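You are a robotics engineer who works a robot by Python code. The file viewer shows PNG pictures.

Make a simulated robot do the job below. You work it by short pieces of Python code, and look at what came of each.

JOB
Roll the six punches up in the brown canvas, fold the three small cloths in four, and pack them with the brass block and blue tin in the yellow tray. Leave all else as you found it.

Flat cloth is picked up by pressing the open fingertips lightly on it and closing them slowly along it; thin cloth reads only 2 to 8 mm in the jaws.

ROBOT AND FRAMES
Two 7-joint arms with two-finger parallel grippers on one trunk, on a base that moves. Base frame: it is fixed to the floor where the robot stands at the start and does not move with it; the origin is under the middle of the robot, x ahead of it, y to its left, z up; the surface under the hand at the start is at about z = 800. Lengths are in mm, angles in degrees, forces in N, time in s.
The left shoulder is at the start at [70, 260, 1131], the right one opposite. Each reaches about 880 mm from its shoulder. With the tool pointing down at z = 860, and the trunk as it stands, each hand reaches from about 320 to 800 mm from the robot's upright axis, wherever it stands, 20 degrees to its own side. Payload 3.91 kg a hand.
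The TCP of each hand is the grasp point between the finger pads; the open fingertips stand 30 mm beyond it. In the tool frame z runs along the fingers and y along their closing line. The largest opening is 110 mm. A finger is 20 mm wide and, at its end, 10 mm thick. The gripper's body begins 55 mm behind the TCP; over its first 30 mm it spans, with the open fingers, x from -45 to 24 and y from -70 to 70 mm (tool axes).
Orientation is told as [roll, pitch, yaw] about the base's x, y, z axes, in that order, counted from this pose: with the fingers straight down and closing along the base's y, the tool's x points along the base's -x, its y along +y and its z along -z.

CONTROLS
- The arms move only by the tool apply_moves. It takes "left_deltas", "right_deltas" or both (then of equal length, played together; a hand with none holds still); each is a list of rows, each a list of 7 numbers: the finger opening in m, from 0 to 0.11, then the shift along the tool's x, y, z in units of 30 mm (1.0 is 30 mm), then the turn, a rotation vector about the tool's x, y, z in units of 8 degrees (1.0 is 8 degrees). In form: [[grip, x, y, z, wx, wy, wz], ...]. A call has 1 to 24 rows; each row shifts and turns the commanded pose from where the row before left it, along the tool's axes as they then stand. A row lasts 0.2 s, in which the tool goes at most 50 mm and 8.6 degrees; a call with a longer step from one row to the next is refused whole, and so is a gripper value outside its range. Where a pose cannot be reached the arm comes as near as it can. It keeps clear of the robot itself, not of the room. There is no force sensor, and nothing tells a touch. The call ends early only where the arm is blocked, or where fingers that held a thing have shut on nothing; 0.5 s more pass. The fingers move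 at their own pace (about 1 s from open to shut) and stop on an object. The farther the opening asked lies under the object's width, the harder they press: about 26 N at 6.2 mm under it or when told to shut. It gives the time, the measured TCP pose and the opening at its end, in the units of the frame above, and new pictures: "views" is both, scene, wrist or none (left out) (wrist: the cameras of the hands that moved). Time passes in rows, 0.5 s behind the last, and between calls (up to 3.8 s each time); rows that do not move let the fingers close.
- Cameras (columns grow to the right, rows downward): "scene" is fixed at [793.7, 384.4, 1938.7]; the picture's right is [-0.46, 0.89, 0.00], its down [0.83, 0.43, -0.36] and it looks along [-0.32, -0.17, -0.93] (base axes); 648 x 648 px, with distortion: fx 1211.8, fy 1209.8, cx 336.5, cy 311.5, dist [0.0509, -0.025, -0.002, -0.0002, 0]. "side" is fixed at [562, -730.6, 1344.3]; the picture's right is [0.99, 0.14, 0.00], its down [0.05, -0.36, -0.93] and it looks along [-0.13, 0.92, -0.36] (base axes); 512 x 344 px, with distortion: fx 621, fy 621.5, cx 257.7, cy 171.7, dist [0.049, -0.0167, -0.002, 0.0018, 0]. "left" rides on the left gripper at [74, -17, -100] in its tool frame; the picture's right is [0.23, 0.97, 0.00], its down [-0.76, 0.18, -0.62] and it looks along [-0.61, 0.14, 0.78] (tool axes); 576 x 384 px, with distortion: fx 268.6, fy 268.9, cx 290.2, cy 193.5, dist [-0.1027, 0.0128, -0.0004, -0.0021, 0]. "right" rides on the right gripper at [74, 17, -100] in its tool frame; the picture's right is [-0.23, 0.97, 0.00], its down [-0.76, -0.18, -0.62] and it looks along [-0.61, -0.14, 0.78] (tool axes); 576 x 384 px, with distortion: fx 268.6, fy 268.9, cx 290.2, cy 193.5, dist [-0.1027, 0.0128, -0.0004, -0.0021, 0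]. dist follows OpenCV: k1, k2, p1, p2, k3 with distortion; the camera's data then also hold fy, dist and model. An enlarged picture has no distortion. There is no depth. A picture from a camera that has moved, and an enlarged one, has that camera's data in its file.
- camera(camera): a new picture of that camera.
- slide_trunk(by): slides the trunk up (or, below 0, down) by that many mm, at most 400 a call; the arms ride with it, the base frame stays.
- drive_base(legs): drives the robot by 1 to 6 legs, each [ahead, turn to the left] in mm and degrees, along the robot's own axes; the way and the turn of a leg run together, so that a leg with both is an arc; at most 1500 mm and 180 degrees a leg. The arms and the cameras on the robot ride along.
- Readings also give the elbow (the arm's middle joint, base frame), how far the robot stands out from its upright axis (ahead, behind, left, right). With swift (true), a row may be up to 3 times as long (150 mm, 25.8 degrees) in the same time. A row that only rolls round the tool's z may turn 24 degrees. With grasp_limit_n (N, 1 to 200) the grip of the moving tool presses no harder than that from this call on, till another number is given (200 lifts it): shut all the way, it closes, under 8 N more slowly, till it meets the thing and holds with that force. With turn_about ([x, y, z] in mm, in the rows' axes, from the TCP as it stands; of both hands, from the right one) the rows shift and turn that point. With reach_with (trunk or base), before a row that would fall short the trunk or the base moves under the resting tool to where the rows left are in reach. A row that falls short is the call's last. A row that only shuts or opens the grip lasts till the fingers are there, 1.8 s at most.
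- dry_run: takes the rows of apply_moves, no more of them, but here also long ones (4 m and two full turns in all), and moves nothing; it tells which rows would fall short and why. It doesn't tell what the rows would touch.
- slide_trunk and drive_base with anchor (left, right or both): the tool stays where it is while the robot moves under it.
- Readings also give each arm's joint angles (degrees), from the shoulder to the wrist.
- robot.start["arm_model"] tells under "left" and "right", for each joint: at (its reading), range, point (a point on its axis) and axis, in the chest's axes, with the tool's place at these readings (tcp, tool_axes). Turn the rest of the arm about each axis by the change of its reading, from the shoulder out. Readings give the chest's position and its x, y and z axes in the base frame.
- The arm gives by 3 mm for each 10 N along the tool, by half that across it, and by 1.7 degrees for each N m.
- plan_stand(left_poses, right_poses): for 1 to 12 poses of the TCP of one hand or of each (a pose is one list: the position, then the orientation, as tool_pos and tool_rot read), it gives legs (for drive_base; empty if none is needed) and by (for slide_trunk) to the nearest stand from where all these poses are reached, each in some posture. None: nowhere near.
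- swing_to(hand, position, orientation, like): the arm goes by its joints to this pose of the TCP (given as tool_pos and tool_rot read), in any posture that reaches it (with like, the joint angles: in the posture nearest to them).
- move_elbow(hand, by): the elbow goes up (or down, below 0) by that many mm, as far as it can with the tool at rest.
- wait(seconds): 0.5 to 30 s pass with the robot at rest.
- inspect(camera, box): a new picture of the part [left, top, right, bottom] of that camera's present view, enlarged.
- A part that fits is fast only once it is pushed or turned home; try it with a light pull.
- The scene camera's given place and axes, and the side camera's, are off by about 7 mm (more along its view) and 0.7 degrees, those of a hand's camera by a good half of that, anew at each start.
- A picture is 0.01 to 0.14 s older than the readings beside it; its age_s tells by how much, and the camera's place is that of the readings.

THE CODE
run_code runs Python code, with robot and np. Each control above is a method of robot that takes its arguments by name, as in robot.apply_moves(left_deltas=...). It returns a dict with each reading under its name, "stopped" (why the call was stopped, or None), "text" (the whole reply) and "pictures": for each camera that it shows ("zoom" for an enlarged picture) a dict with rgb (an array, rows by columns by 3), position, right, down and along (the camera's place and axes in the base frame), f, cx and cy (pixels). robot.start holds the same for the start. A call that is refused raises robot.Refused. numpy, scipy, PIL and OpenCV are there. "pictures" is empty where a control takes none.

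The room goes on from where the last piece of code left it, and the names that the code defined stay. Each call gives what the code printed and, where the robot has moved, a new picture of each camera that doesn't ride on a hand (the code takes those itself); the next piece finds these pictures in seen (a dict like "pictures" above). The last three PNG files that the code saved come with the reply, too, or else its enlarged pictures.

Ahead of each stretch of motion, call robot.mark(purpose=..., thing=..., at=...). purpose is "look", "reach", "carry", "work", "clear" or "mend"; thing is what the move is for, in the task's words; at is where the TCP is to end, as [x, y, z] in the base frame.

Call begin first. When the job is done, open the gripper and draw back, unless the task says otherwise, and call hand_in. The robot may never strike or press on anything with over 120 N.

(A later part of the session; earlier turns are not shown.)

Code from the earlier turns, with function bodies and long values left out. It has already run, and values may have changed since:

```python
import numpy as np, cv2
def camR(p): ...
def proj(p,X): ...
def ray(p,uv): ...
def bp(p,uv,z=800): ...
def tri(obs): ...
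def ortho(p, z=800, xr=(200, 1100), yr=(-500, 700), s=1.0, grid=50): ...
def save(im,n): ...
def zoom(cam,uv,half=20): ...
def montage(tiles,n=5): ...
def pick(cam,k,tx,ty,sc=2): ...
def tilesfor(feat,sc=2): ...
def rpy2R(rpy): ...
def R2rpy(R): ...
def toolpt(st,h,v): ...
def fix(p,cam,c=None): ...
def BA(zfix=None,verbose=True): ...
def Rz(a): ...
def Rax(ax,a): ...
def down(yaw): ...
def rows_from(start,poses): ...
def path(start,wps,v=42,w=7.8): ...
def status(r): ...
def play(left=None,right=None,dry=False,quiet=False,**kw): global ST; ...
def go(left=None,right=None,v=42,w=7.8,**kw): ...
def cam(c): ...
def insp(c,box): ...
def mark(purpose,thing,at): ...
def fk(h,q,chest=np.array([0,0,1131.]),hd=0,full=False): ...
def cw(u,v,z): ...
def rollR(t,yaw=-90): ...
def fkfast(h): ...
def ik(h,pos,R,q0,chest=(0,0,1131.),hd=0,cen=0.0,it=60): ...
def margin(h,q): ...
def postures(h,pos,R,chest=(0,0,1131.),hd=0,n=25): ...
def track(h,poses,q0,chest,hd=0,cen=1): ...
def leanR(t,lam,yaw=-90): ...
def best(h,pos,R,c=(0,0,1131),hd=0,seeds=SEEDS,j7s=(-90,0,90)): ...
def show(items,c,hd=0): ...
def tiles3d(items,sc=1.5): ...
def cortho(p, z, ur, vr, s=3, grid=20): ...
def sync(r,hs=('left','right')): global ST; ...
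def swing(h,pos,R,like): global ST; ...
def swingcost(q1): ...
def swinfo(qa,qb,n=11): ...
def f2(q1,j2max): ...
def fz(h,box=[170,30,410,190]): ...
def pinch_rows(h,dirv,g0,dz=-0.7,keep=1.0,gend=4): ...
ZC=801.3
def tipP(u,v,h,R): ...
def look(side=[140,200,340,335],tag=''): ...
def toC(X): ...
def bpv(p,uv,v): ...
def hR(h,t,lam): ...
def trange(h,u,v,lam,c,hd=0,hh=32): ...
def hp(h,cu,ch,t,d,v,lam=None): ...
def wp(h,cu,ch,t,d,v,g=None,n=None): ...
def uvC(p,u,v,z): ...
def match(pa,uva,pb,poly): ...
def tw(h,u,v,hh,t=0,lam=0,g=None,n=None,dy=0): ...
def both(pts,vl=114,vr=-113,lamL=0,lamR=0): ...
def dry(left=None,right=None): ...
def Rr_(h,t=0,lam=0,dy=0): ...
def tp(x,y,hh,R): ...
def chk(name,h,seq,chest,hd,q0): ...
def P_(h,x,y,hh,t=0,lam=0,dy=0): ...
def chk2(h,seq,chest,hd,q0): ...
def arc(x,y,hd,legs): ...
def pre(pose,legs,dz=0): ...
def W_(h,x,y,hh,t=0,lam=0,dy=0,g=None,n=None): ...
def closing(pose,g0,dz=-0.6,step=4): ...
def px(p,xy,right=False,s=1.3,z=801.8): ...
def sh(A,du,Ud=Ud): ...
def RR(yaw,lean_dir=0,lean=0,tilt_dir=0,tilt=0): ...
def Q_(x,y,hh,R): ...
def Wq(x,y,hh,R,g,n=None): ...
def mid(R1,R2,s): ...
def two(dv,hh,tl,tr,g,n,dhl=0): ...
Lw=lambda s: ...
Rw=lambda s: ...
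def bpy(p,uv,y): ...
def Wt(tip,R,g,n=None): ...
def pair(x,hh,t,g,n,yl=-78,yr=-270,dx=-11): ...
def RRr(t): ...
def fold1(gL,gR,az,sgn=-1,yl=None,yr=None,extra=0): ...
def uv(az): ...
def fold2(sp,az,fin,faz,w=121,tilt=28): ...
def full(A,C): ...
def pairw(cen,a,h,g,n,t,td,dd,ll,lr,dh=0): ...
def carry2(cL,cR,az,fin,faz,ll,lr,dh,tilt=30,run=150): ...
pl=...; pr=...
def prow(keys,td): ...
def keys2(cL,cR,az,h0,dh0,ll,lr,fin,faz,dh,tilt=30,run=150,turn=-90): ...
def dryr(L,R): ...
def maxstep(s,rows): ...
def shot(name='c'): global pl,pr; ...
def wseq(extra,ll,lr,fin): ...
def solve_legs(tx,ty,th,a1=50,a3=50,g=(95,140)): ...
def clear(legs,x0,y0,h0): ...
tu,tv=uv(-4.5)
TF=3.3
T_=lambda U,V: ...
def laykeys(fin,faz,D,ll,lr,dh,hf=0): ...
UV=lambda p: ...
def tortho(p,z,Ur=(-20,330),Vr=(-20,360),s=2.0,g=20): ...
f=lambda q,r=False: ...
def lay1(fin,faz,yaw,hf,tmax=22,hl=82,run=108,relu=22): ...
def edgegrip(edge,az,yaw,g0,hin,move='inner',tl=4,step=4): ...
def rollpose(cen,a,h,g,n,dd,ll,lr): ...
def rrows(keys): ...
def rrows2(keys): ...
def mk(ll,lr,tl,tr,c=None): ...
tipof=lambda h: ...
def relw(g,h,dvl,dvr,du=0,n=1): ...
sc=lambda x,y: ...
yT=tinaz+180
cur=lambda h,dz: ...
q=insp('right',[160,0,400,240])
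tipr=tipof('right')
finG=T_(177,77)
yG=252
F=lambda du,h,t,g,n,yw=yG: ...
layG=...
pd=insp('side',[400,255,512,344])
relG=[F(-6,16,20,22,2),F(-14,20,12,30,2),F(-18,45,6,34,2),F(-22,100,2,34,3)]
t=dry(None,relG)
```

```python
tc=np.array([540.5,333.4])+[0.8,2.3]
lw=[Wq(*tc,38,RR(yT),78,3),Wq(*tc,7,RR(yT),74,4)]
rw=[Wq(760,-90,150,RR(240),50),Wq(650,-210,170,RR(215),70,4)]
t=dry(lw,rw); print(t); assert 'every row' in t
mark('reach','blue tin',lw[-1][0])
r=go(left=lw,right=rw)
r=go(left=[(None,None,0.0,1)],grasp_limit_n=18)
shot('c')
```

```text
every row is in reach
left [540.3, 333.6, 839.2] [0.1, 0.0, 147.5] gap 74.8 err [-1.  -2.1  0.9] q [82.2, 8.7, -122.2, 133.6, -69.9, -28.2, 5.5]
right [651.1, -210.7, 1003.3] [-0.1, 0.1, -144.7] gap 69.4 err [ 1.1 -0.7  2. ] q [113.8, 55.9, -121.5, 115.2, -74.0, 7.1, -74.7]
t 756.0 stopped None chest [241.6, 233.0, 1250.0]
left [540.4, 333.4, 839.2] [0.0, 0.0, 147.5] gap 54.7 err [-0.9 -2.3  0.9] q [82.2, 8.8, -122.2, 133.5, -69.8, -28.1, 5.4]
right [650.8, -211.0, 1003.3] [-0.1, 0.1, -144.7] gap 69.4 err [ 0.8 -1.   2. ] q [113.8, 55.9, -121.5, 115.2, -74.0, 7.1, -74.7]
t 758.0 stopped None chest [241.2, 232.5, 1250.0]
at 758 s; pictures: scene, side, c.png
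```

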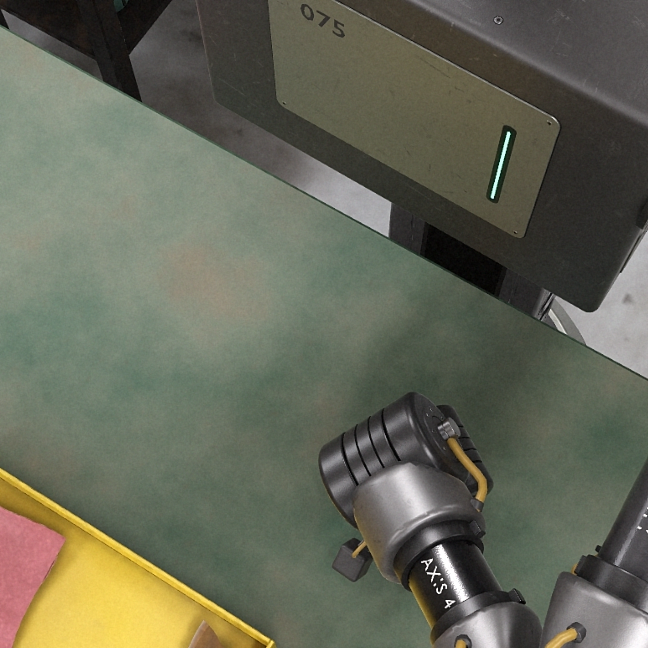

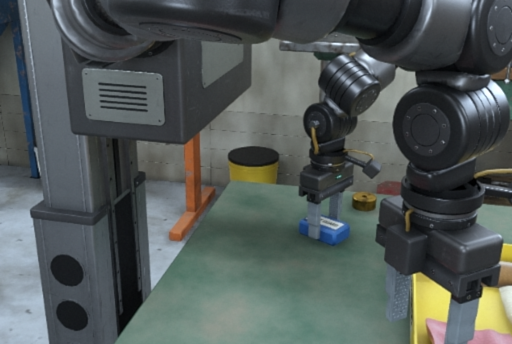

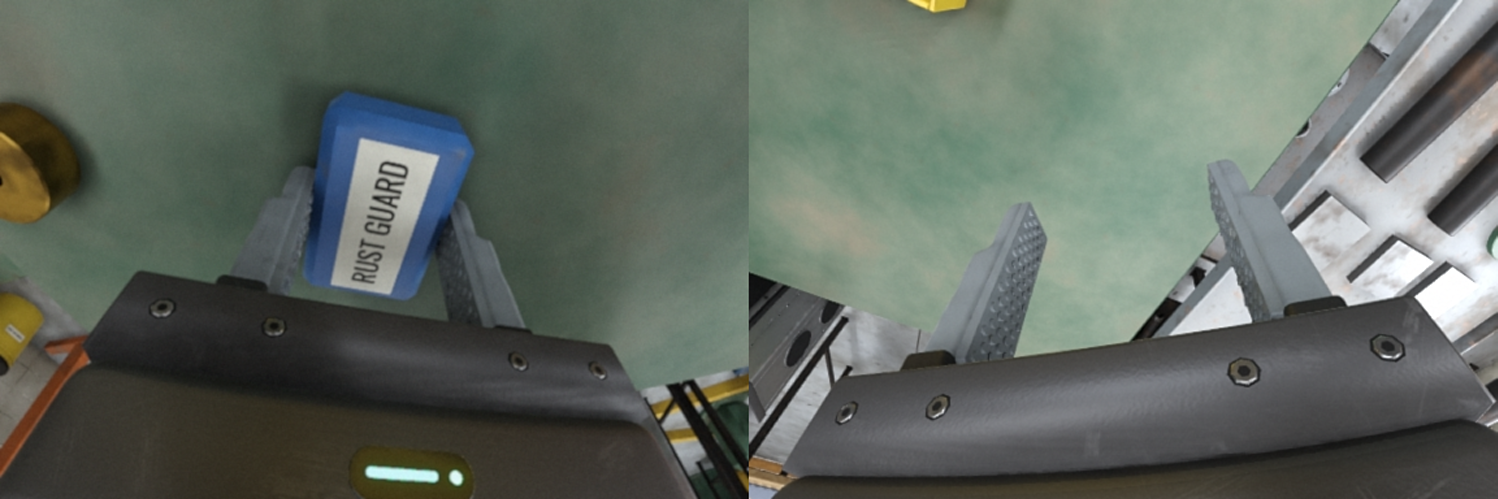

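```python
pT=T_(62,180)+[0.8,2.3]
lw=[Wq(*(tc+[6,-6]),50,RR(yT+1),0,3),Wq(620,240,92,RR(160),0,3),Wq(*pT,82,RR(175.5),0,5)]
t=dry(lw+[Wq(*pT,11,RR(175.5),0,5)],None); print(t); assert 'every row' in t
mark('carry','blue tin',[*pT,ZC+41])
r=go(left=lw)
shot('c'); save(tortho(pl,808,Ur=(-20,220),Vr=(60,360),s=2.5),'a')
print(UV(np.array(r['left_tool_pos'][:2])))
```

```text
every row is in reach
left [748.3, 100.4, 914.2] [0.1, 0.1, 175.5] gap 54.7 err [ 0.3 -1.2  0.9] q [93.2, -16.2, -114.7, 65.2, -67.6, 13.1, -5.1]
right [650.8, -210.8, 1003.4] [-0.1, 0.1, -144.7] gap 69.4 err [ 0.8 -0.8  2.1] q [113.6, 55.9, -121.6, 115.1, -73.9, 6.9, -74.8]
t 760.8 stopped None chest [241.3, 232.9, 1251.5]
[ 63. 181.]
at 761 s; pictures: scene, side, c.png, a.png
```

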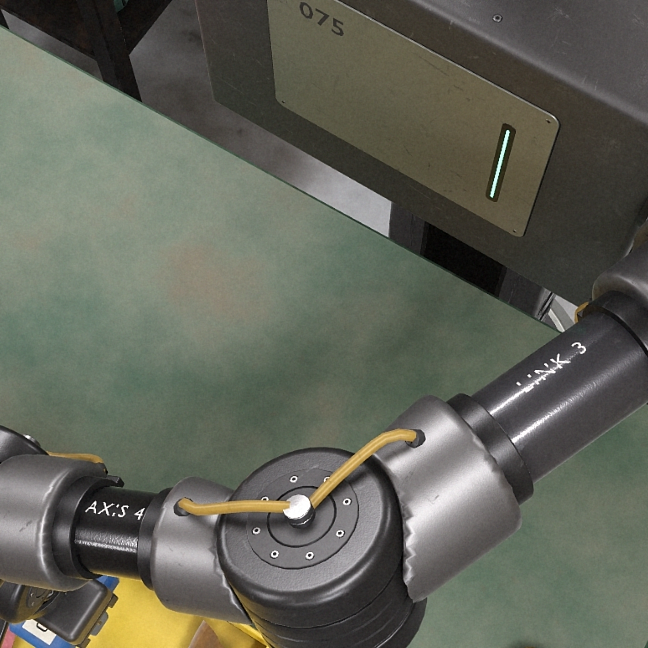

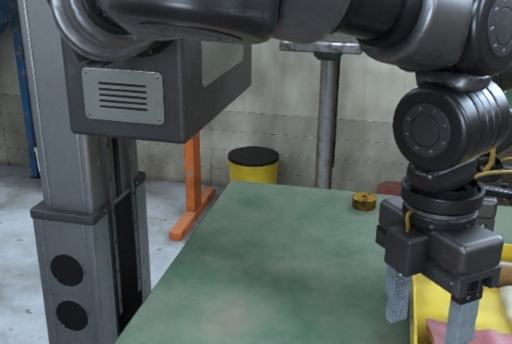

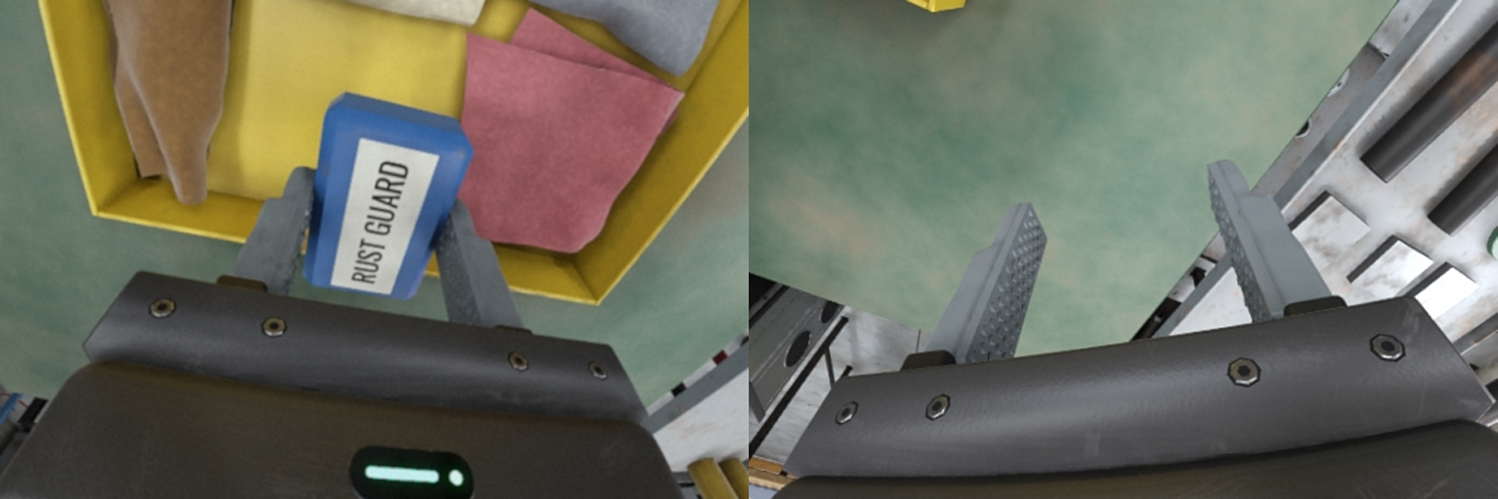

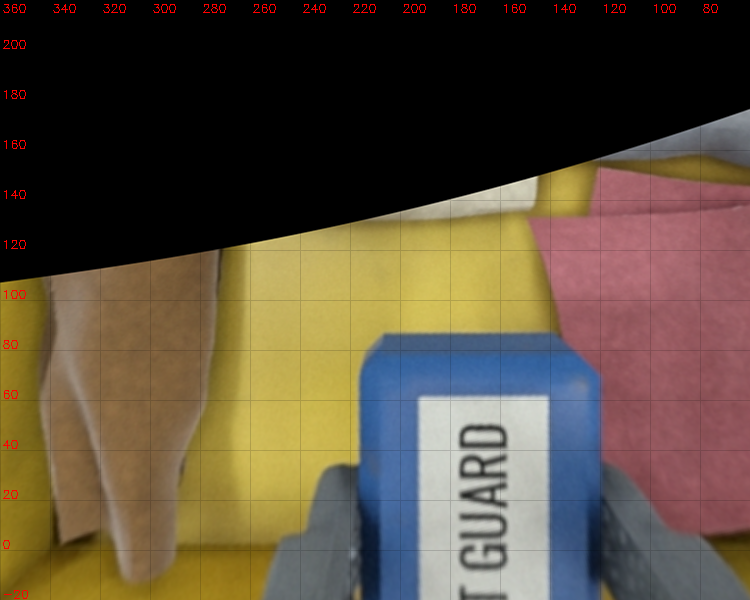

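```python
pT=T_(61,180)+[0,1.2]
lw=[Wq(*pT,30,RR(175.5),0,3),Wq(*pT,10.5,RR(175.5),0,4)]
mark('carry','blue tin',lw[-1][0])
r=go(left=lw)
mark('clear','blue tin',[*pT,ZC+115])
r=go(left=[Wq(*pT,10.5,RR(175.5),68,1)])
r=go(left=[Wq(*pT,45,RR(175.5),68,3),Wq(*(pT+[-3,8]),88,RR(178),72,2)])
shot('c')
```

```text
left [746.6, 99.6, 843.3] [0.0, 0.0, 175.5] gap 54.7 err [ 0.4 -1.   1.5] q [85.1, -18.6, -119.8, 57.7, -63.2, 10.6, -8.5]
right [650.8, -211.2, 1003.2] [-0.1, 0.1, -144.7] gap 69.4 err [ 0.8 -1.2  1.9] q [113.6, 55.9, -121.6, 115.1, -73.9, 6.9, -74.8]
t 762.5 stopped None chest [241.3, 232.3, 1251.5]
left [746.6, 99.6, 842.0] [0.0, 0.0, 175.5] gap 67.7 err [ 0.4 -1.   0.2] q [85.0, -18.7, -119.9, 57.5, -63.2, 10.6, -8.6]
right [650.8, -211.2, 1003.1] [-0.1, 0.1, -144.7] gap 69.4 err [ 0.8 -1.2  1.8] q [113.6, 55.9, -121.6, 115.1, -73.9, 6.9, -74.8]
t 763.3 stopped None chest [241.3, 232.3, 1251.5]
left [743.2, 108.3, 920.0] [0.2, 0.3, 177.9] gap 71.7 err [-0.  -0.3  0.7] q [93.2, -14.2, -112.1, 68.9, -69.3, 10.7, -1.7]
right [650.5, -210.8, 1003.5] [-0.1, 0.1, -144.7] gap 69.4 err [ 0.5 -0.8  2.2] q [113.6, 55.9, -121.6, 115.1, -73.9, 6.9, -74.8]
t 764.7 stopped None chest [241.0, 232.9, 1251.5]
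at 765 s; pictures: scene, side, c.png
```

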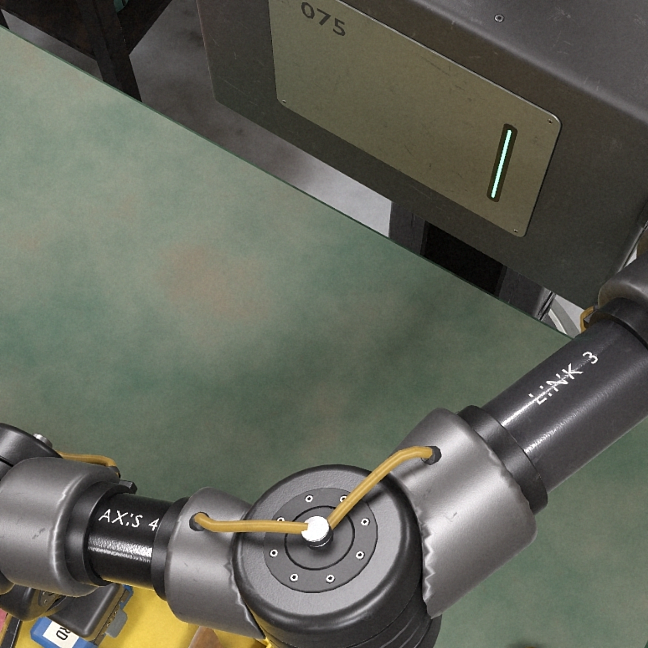

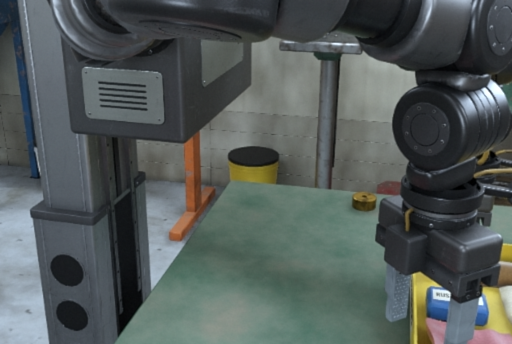

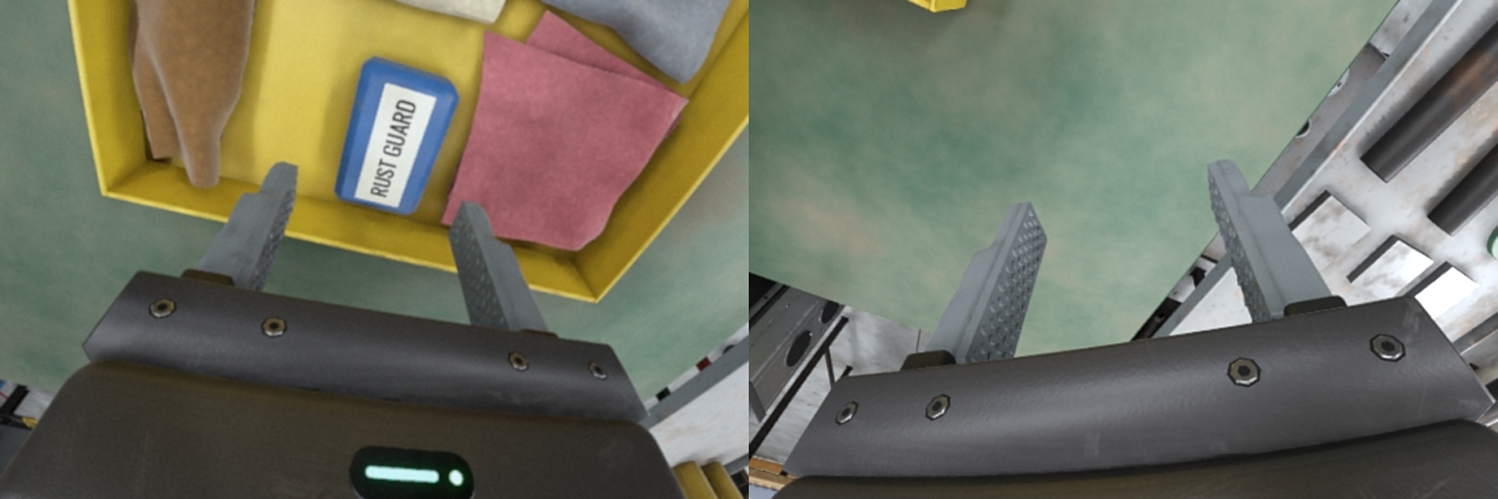

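```python
save(tortho(pl,820,Ur=(-20,220),Vr=(60,360),s=2.5),'a')
bc=np.array([616.7,480.]); yB=232
lw=[Wq(690,300,95,RR(203),78,4),Wq(*(bc+[2,-6]),55,RR(yB),82,6)]
t=dry(lw+[Wq(*bc,4,RR(yB),78)],None); print(t); assert 'every row' in t
mark('reach','brass block',[*bc,ZC+34])
r=go(left=lw)
shot('c')
```

```text
every row is in reach
left [617.7, 472.1, 887.1] [0.1, 0.0, -127.8] gap 82.6 err [-1.  -1.9  0.8] q [90.8, 42.4, -118.8, 134.9, -68.6, -19.2, 56.9]
right [651.0, -211.7, 1002.8] [-0.1, 0.1, -144.7] gap 69.4 err [ 1.  -1.7  1.5] q [113.7, 55.9, -121.5, 115.2, -73.9, 7.0, -74.7]
t 767.6 stopped None chest [241.5, 231.7, 1250.9]
at 768 s; pictures: scene, side, a.png, c.png
```

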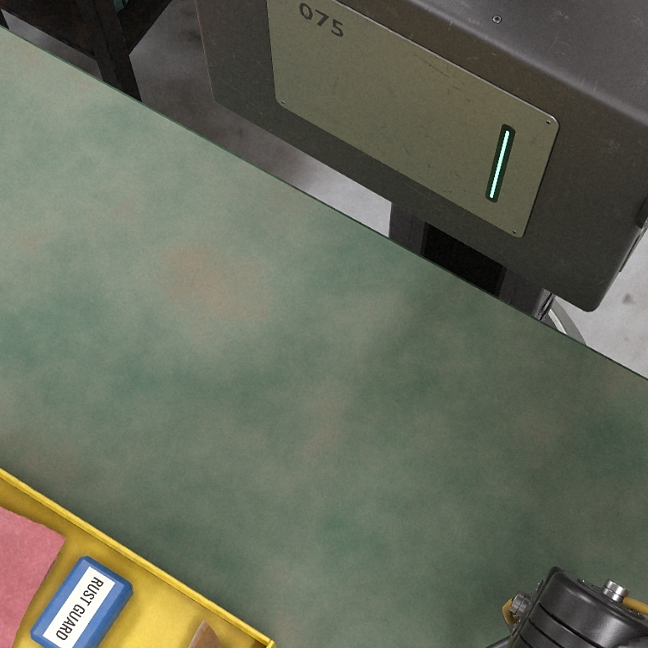

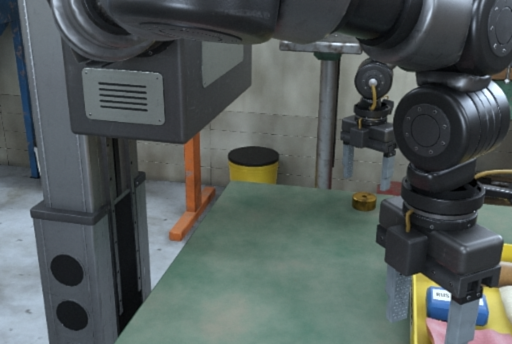

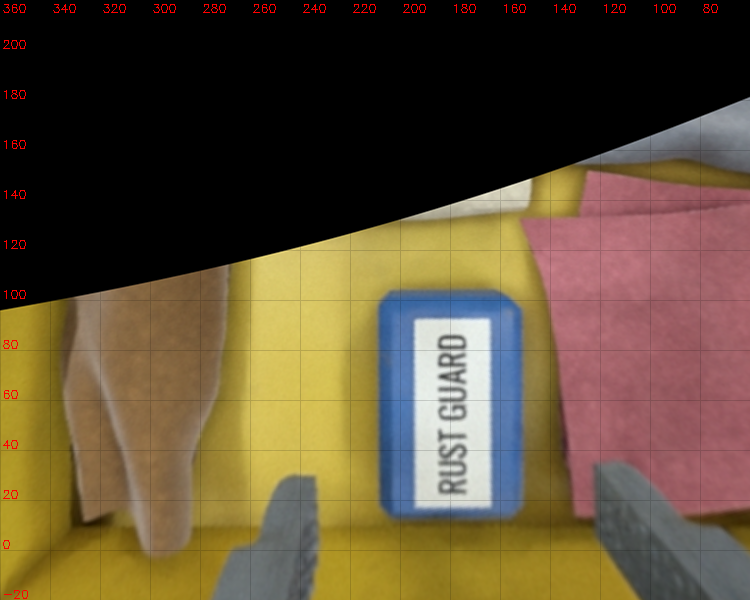

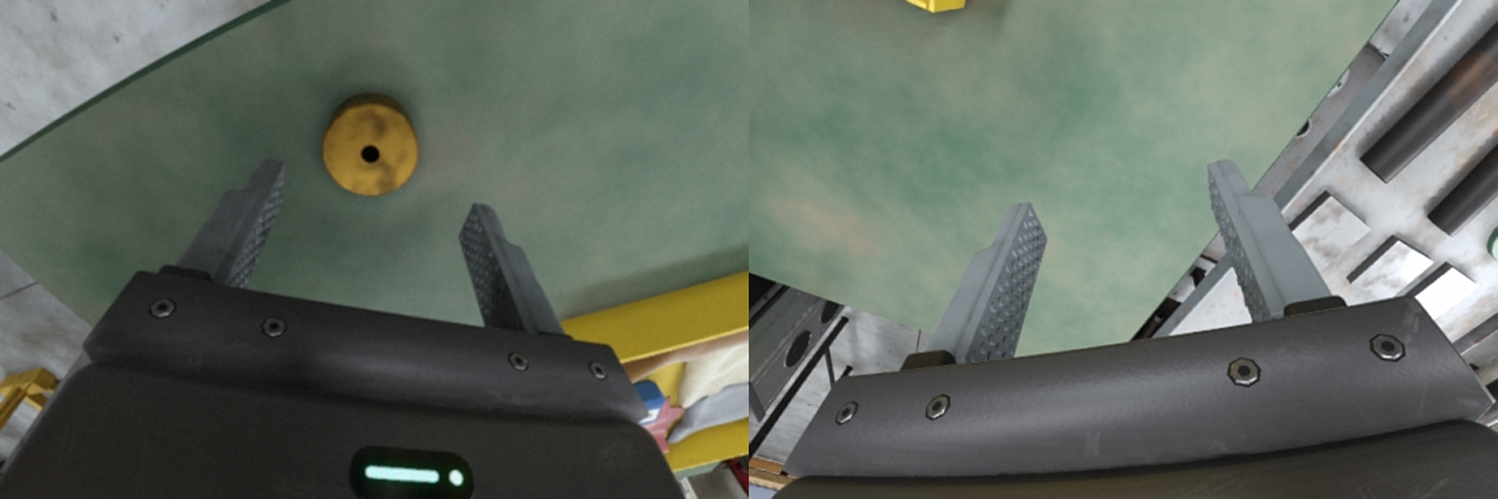

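```python
b2=px(pl,(370,154),False,z=826.3); print(b2, px(pl,(323,148),False,z=824),px(pl,(418,150),False,z=824))
assert np.linalg.norm(b2-bc)<8
bg=b2+[1.0,1.9]
lw=[Wq(*bg,26,RR(yB),76,2),Wq(*bg,4,RR(yB),72,3)]
mark('reach','brass block',lw[-1][0])
r=go(left=lw)
r=go(left=[(None,None,0.0,1)],grasp_limit_n=200)
shot('c')
```

```text
[617.8 482.5] [597.1 494.5] [640.4 473.6]
left [617.7, 483.4, 836.2] [0.1, -0.1, -127.8] gap 71.7 err [-1.1 -1.   0.9] q [84.1, 43.6, -121.1, 128.4, -63.6, -24.6, 48.4]
right [650.8, -210.9, 1003.4] [-0.1, 0.1, -144.7] gap 69.4 err [ 0.8 -0.9  2.1] q [113.9, 55.9, -121.5, 115.2, -74.1, 7.1, -74.7]
t 769.3 stopped None chest [241.2, 232.7, 1249.5]
left [618.1, 483.2, 836.2] [0.1, -0.1, -127.8] gap 49.3 err [-0.7 -1.2  0.9] q [84.0, 43.6, -121.1, 128.4, -63.5, -24.6, 48.3]
right [650.8, -211.0, 1003.3] [-0.1, 0.1, -144.7] gap 69.4 err [ 0.8 -1.   2. ] q [113.9, 55.9, -121.5, 115.2, -74.1, 7.1, -74.7]
t 770.4 stopped None chest [241.2, 232.6, 1249.5]
at 770 s; pictures: scene, side, c.png
```

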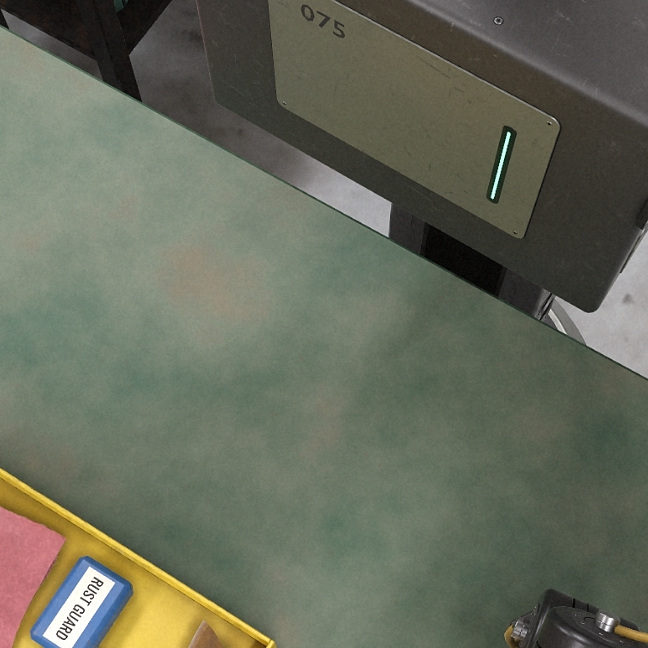

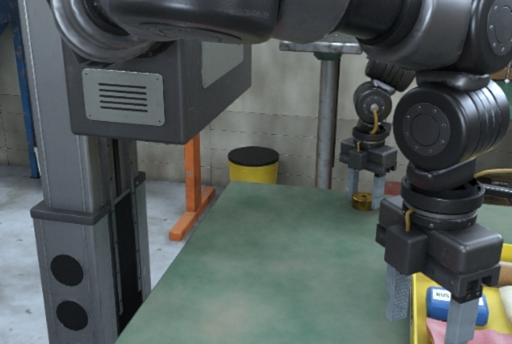

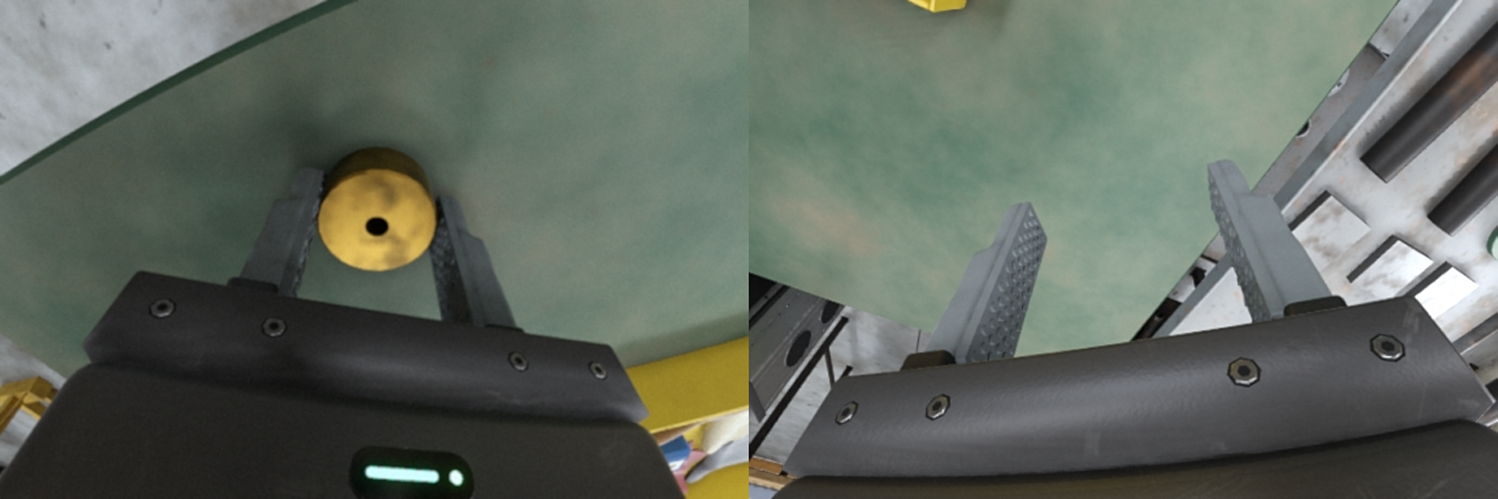

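```python
pB=T_(64,240)+[0,1.2]
lw=[Wq(*(bg+[4,-10]),45,RR(yB+2),0,3),Wq(680,320,90,RR(250),0,4),Wq(*pB,76,RR(265.5),0,6)]
t=dry(lw+[Wq(*pB,8,RR(265.5),0,5)],None); print(t); assert 'every row' in t
mark('carry','brass block',[*pB,ZC+38])
r=go(left=lw)
shot('c'); save(tortho(pl,820,Ur=(-20,220),Vr=(100,380),s=2.5),'a')
print(UV(np.array(r['left_tool_pos'][:2])))
zt=r['left_tool_pos'][2]-836.2+826.3; print(UV(px(pl,(377,226),False,z=zt)))
```

```text
every row is in reach
left [753.6, 159.6, 907.7] [0.1, -0.3, -94.3] gap 49.3 err [-0.3 -0.5  0.4] q [90.9, -5.8, -110.1, 76.2, -70.3, 5.5, 84.5]
right [651.0, -210.3, 1003.7] [0.0, 0.1, -144.7] gap 69.4 err [ 1.  -0.3  2.4] q [113.3, 55.9, -121.6, 115.1, -73.7, 6.7, -74.8]
t 773.9 stopped None chest [241.5, 233.5, 1253.5]
[ 64. 241.]
[ 63. 241.]
at 774 s; pictures: scene, side, c.png, a.png
```

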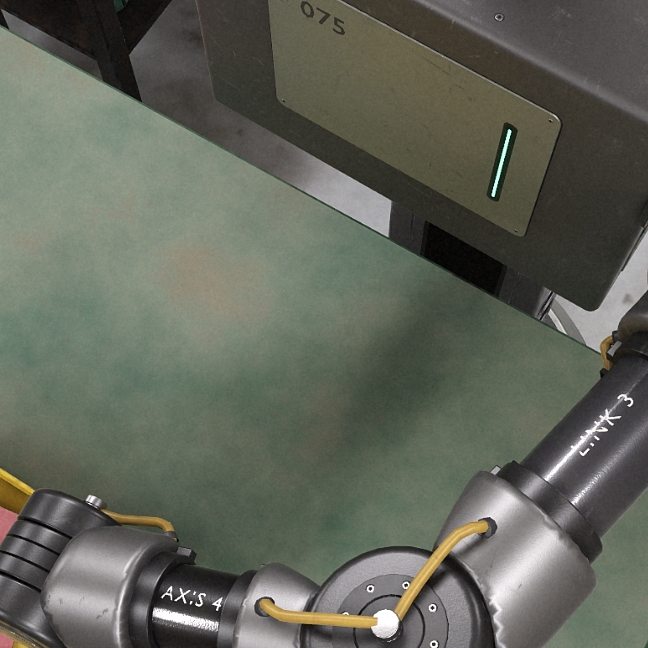

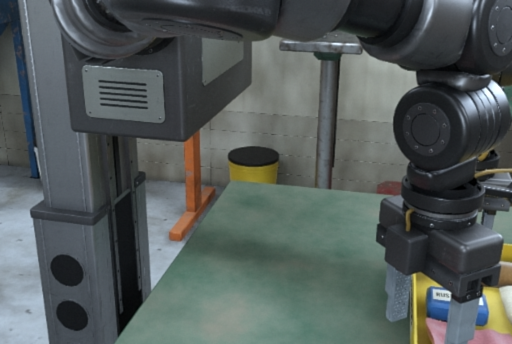

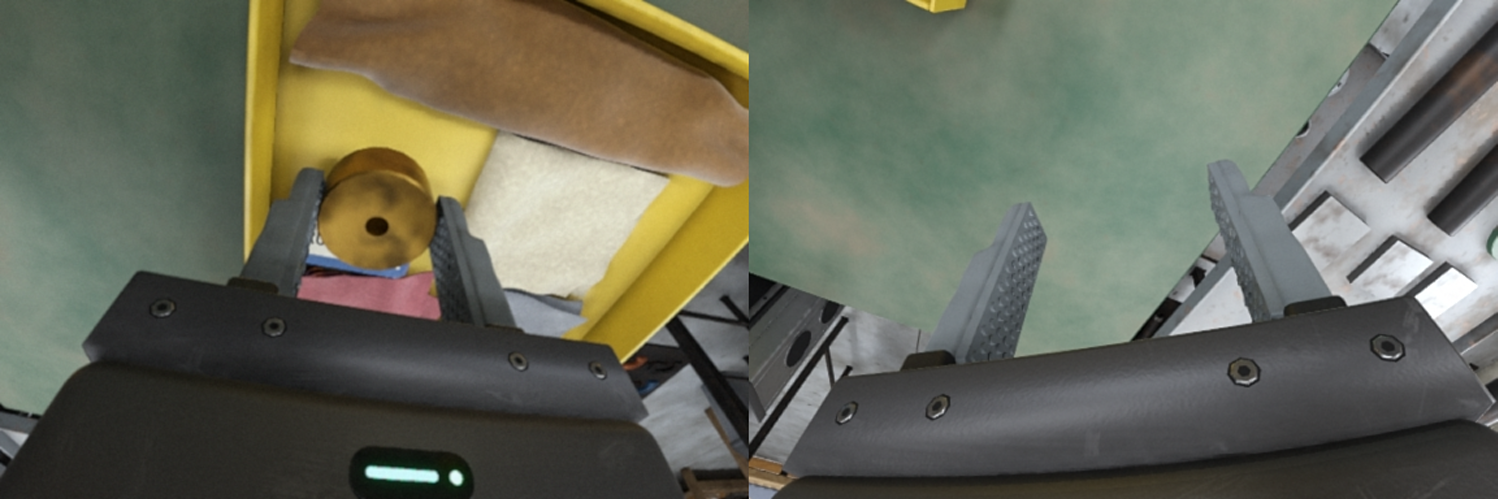

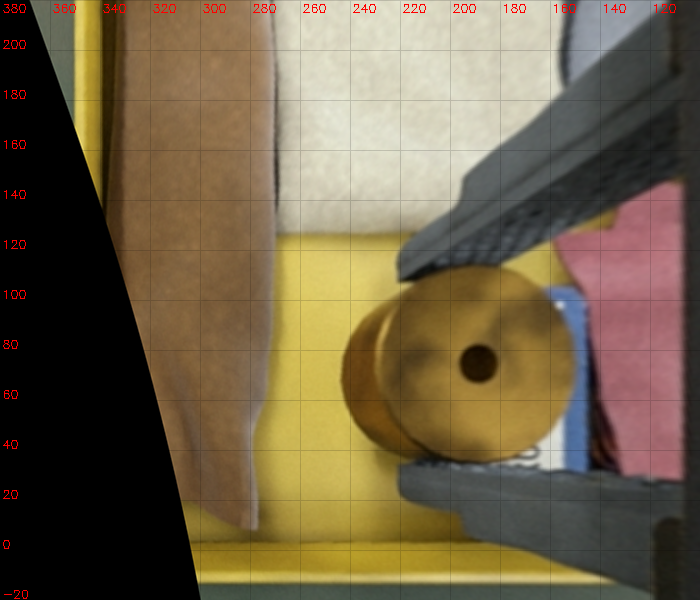

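```python
pB=T_(62,239.5)+[0,0.6]
lw=[Wq(*pB,28,RR(265.5),0,3),Wq(*pB,7.8,RR(265.5),0,4)]
mark('carry','brass block',lw[-1][0])
r=go(left=lw)
mark('clear','brass block',[*(pB+[30,30]),ZC+210])
r=go(left=[Wq(*pB,7.8,RR(265.5),62,1)])
lw=[Wq(*pB,55,RR(265.5),62,3),Wq(*(pB+[30,30]),180,RR(265.5),80,5)]
t=dry(lw,None); print(t); assert 'every row' in t
r=go(left=lw)
shot('c'); save(tortho(pl,815),'a')
```

```text
left [751.7, 158.0, 840.2] [0.0, -0.1, -94.4] gap 49.3 err [-0.2 -1.2  1.1] q [83.7, -7.8, -114.0, 69.3, -66.0, 2.1, 80.4]
right [650.8, -210.9, 1002.7] [-0.1, 0.1, -144.7] gap 69.4 err [ 0.8 -0.9  1.4] q [113.3, 55.9, -121.6, 115.1, -73.6, 6.6, -74.8]
t 775.5 stopped None chest [241.4, 232.5, 1253.5]
left [751.8, 158.3, 839.9] [0.1, -0.1, -94.4] gap 62.2 err [-0.1 -0.9  0.8] q [83.7, -7.8, -114.0, 69.3, -66.0, 2.1, 80.4]
right [650.6, -211.0, 1002.6] [-0.1, 0.1, -144.7] gap 69.4 err [ 0.6 -1.   1.3] q [113.2, 55.9, -121.6, 115.1, -73.6, 6.6, -74.8]
t 776.2 stopped None chest [241.2, 232.4, 1253.5]
every row is in reach
left [781.4, 188.5, 1011.9] [-0.2, -0.3, -94.4] gap 80.2 err [-0.5 -0.7  0.6] q [105.3, -1.5, -111.4, 80.9, -70.5, 18.7, 84.4]
right [650.6, -210.7, 1002.9] [-0.1, 0.1, -144.7] gap 69.4 err [ 0.6 -0.7  1.6] q [113.8, 55.9, -121.5, 115.2, -74.0, 7.1, -74.7]
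t 778.3 stopped None chest [241.2, 232.7, 1249.5]
at 778 s; pictures: scene, side, c.png, a.png
```

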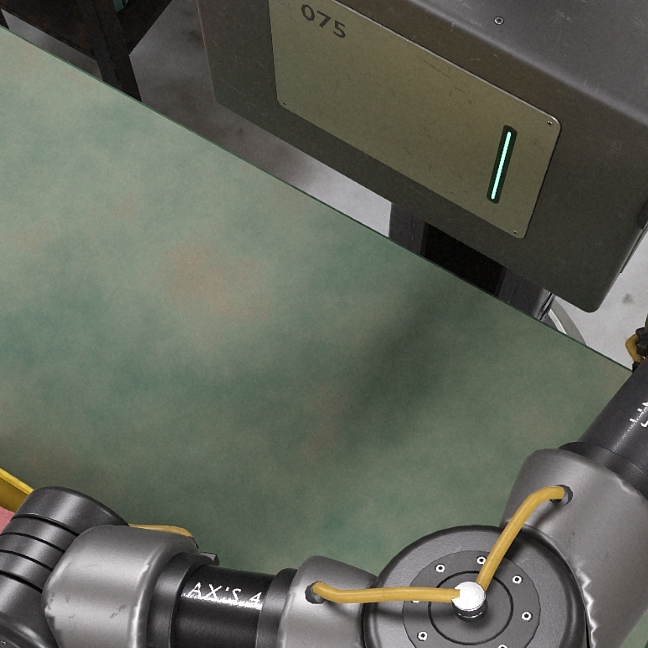

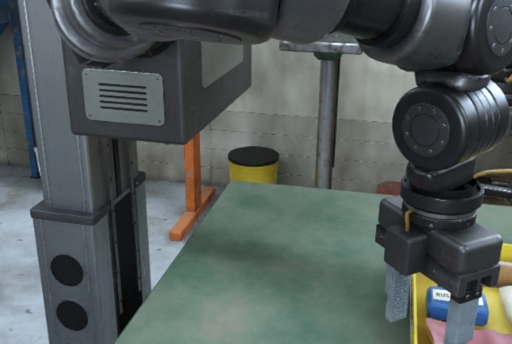

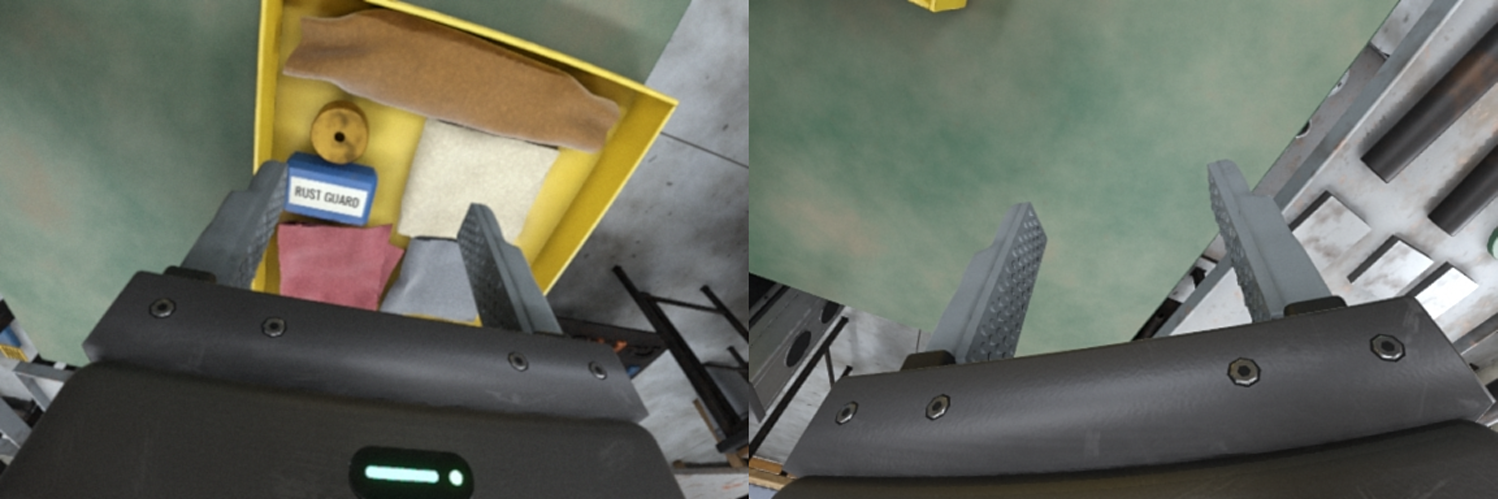

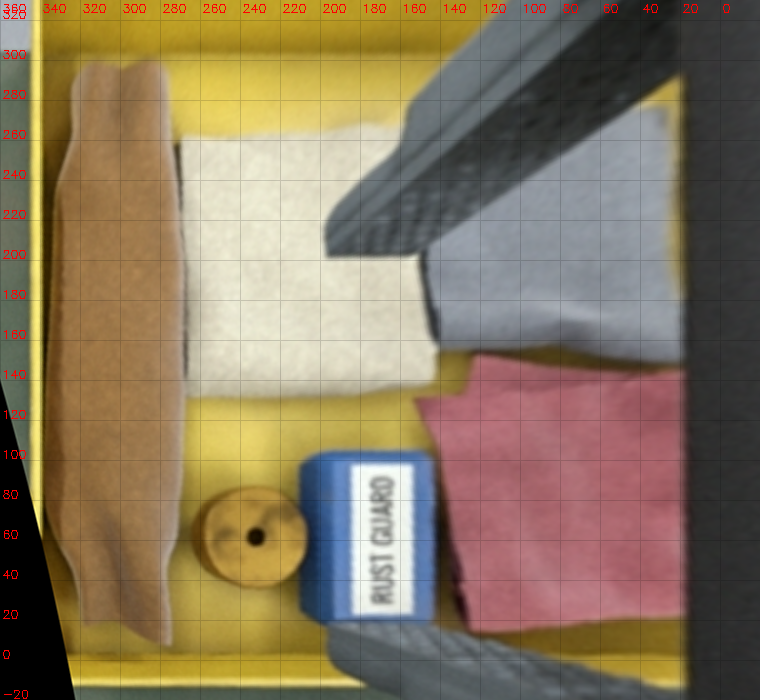

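```python
q1=insp('left',[190,0,530,130]); save(q1['rgb'],'a')
q2=insp('left',[190,80,450,260]); save(q2['rgb'],'b')
for xy,nm in [((678,103),'far-left rim corner')]: print(nm,UV(px(pl,xy,False,z=851)))
```

```text
far-left rim corner [315. 343.]
at 778 s; pictures: a.png, b.png
```

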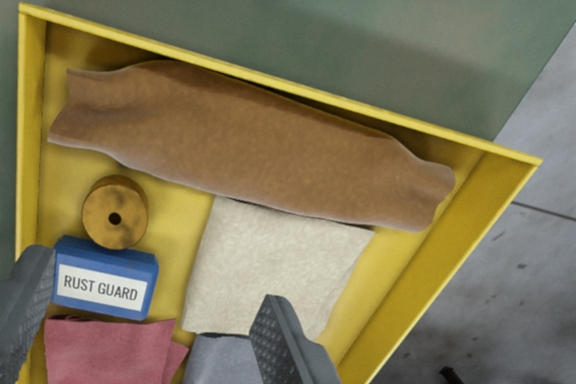

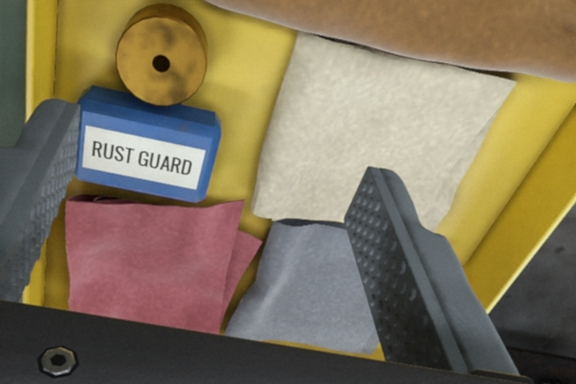

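```python
lw=[Wq(660,400,190,RR(235),90,7)]
t=dry(lw,None); print(t); assert 'every row' in t
mark('clear','yellow tray',lw[-1][0])
r=go(left=lw)
shot('c')
p1=insp('scene',[0,450,290,648]); save(p1['rgb'],'a')
```

```text
every row is in reach
left [659.5, 398.6, 1021.5] [0.2, -0.2, -125.0] gap 90.4 err [-0.5 -1.4  0.2] q [111.7, 31.5, -112.2, 133.8, -69.6, 6.1, 70.8]
right [651.0, -211.5, 1002.2] [-0.1, 0.1, -144.7] gap 69.4 err [ 1.  -1.5  0.9] q [113.6, 55.9, -121.6, 115.2, -73.9, 6.9, -74.7]
t 780.4 stopped None chest [241.7, 231.7, 1251.0]
at 780 s; pictures: scene, side, c.png, a.png
```

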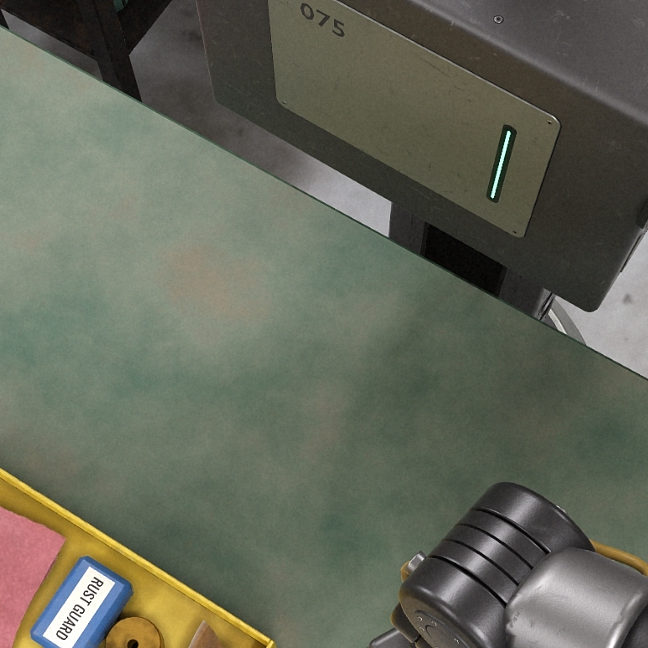

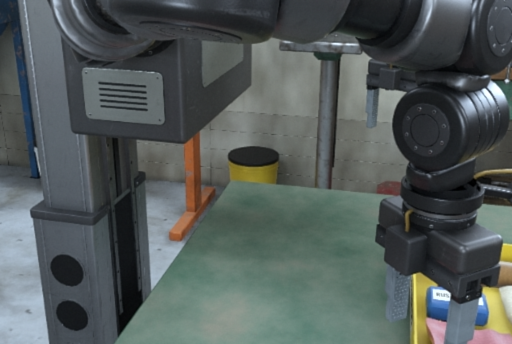

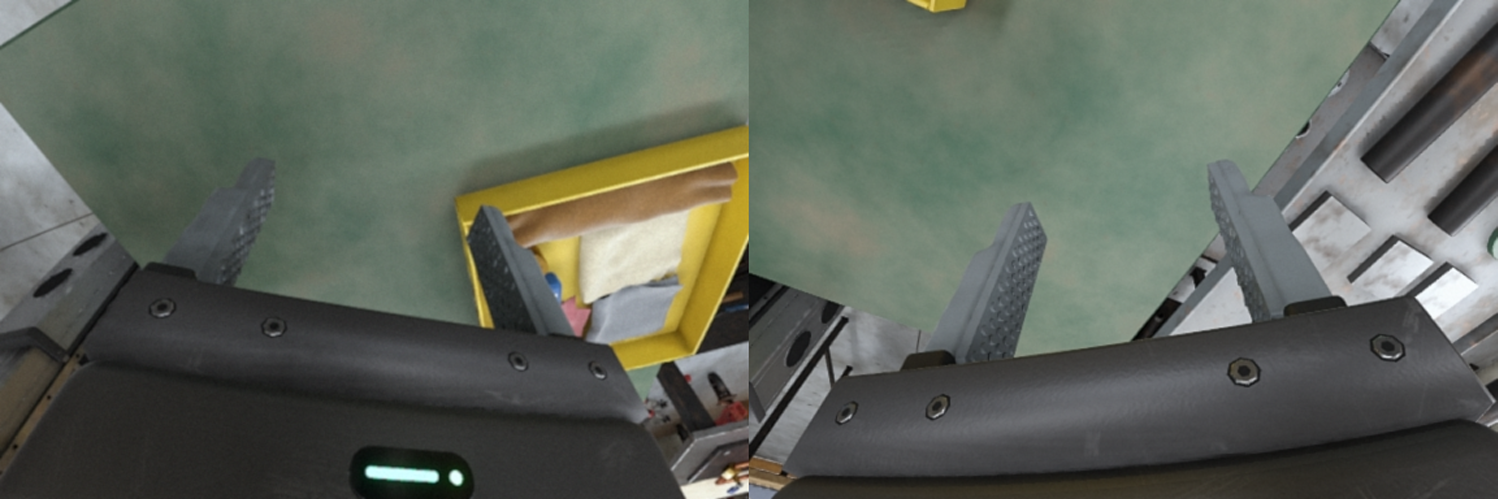

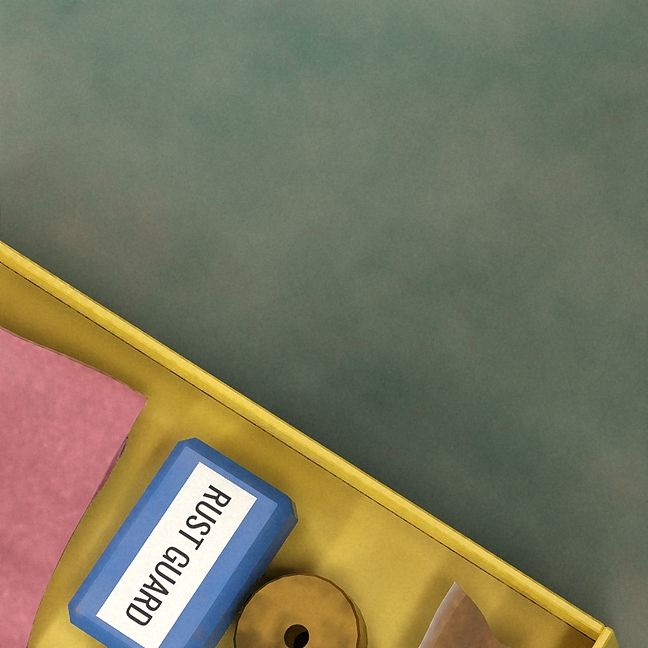

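Request:
hand_in()

```text
Handed in.
```

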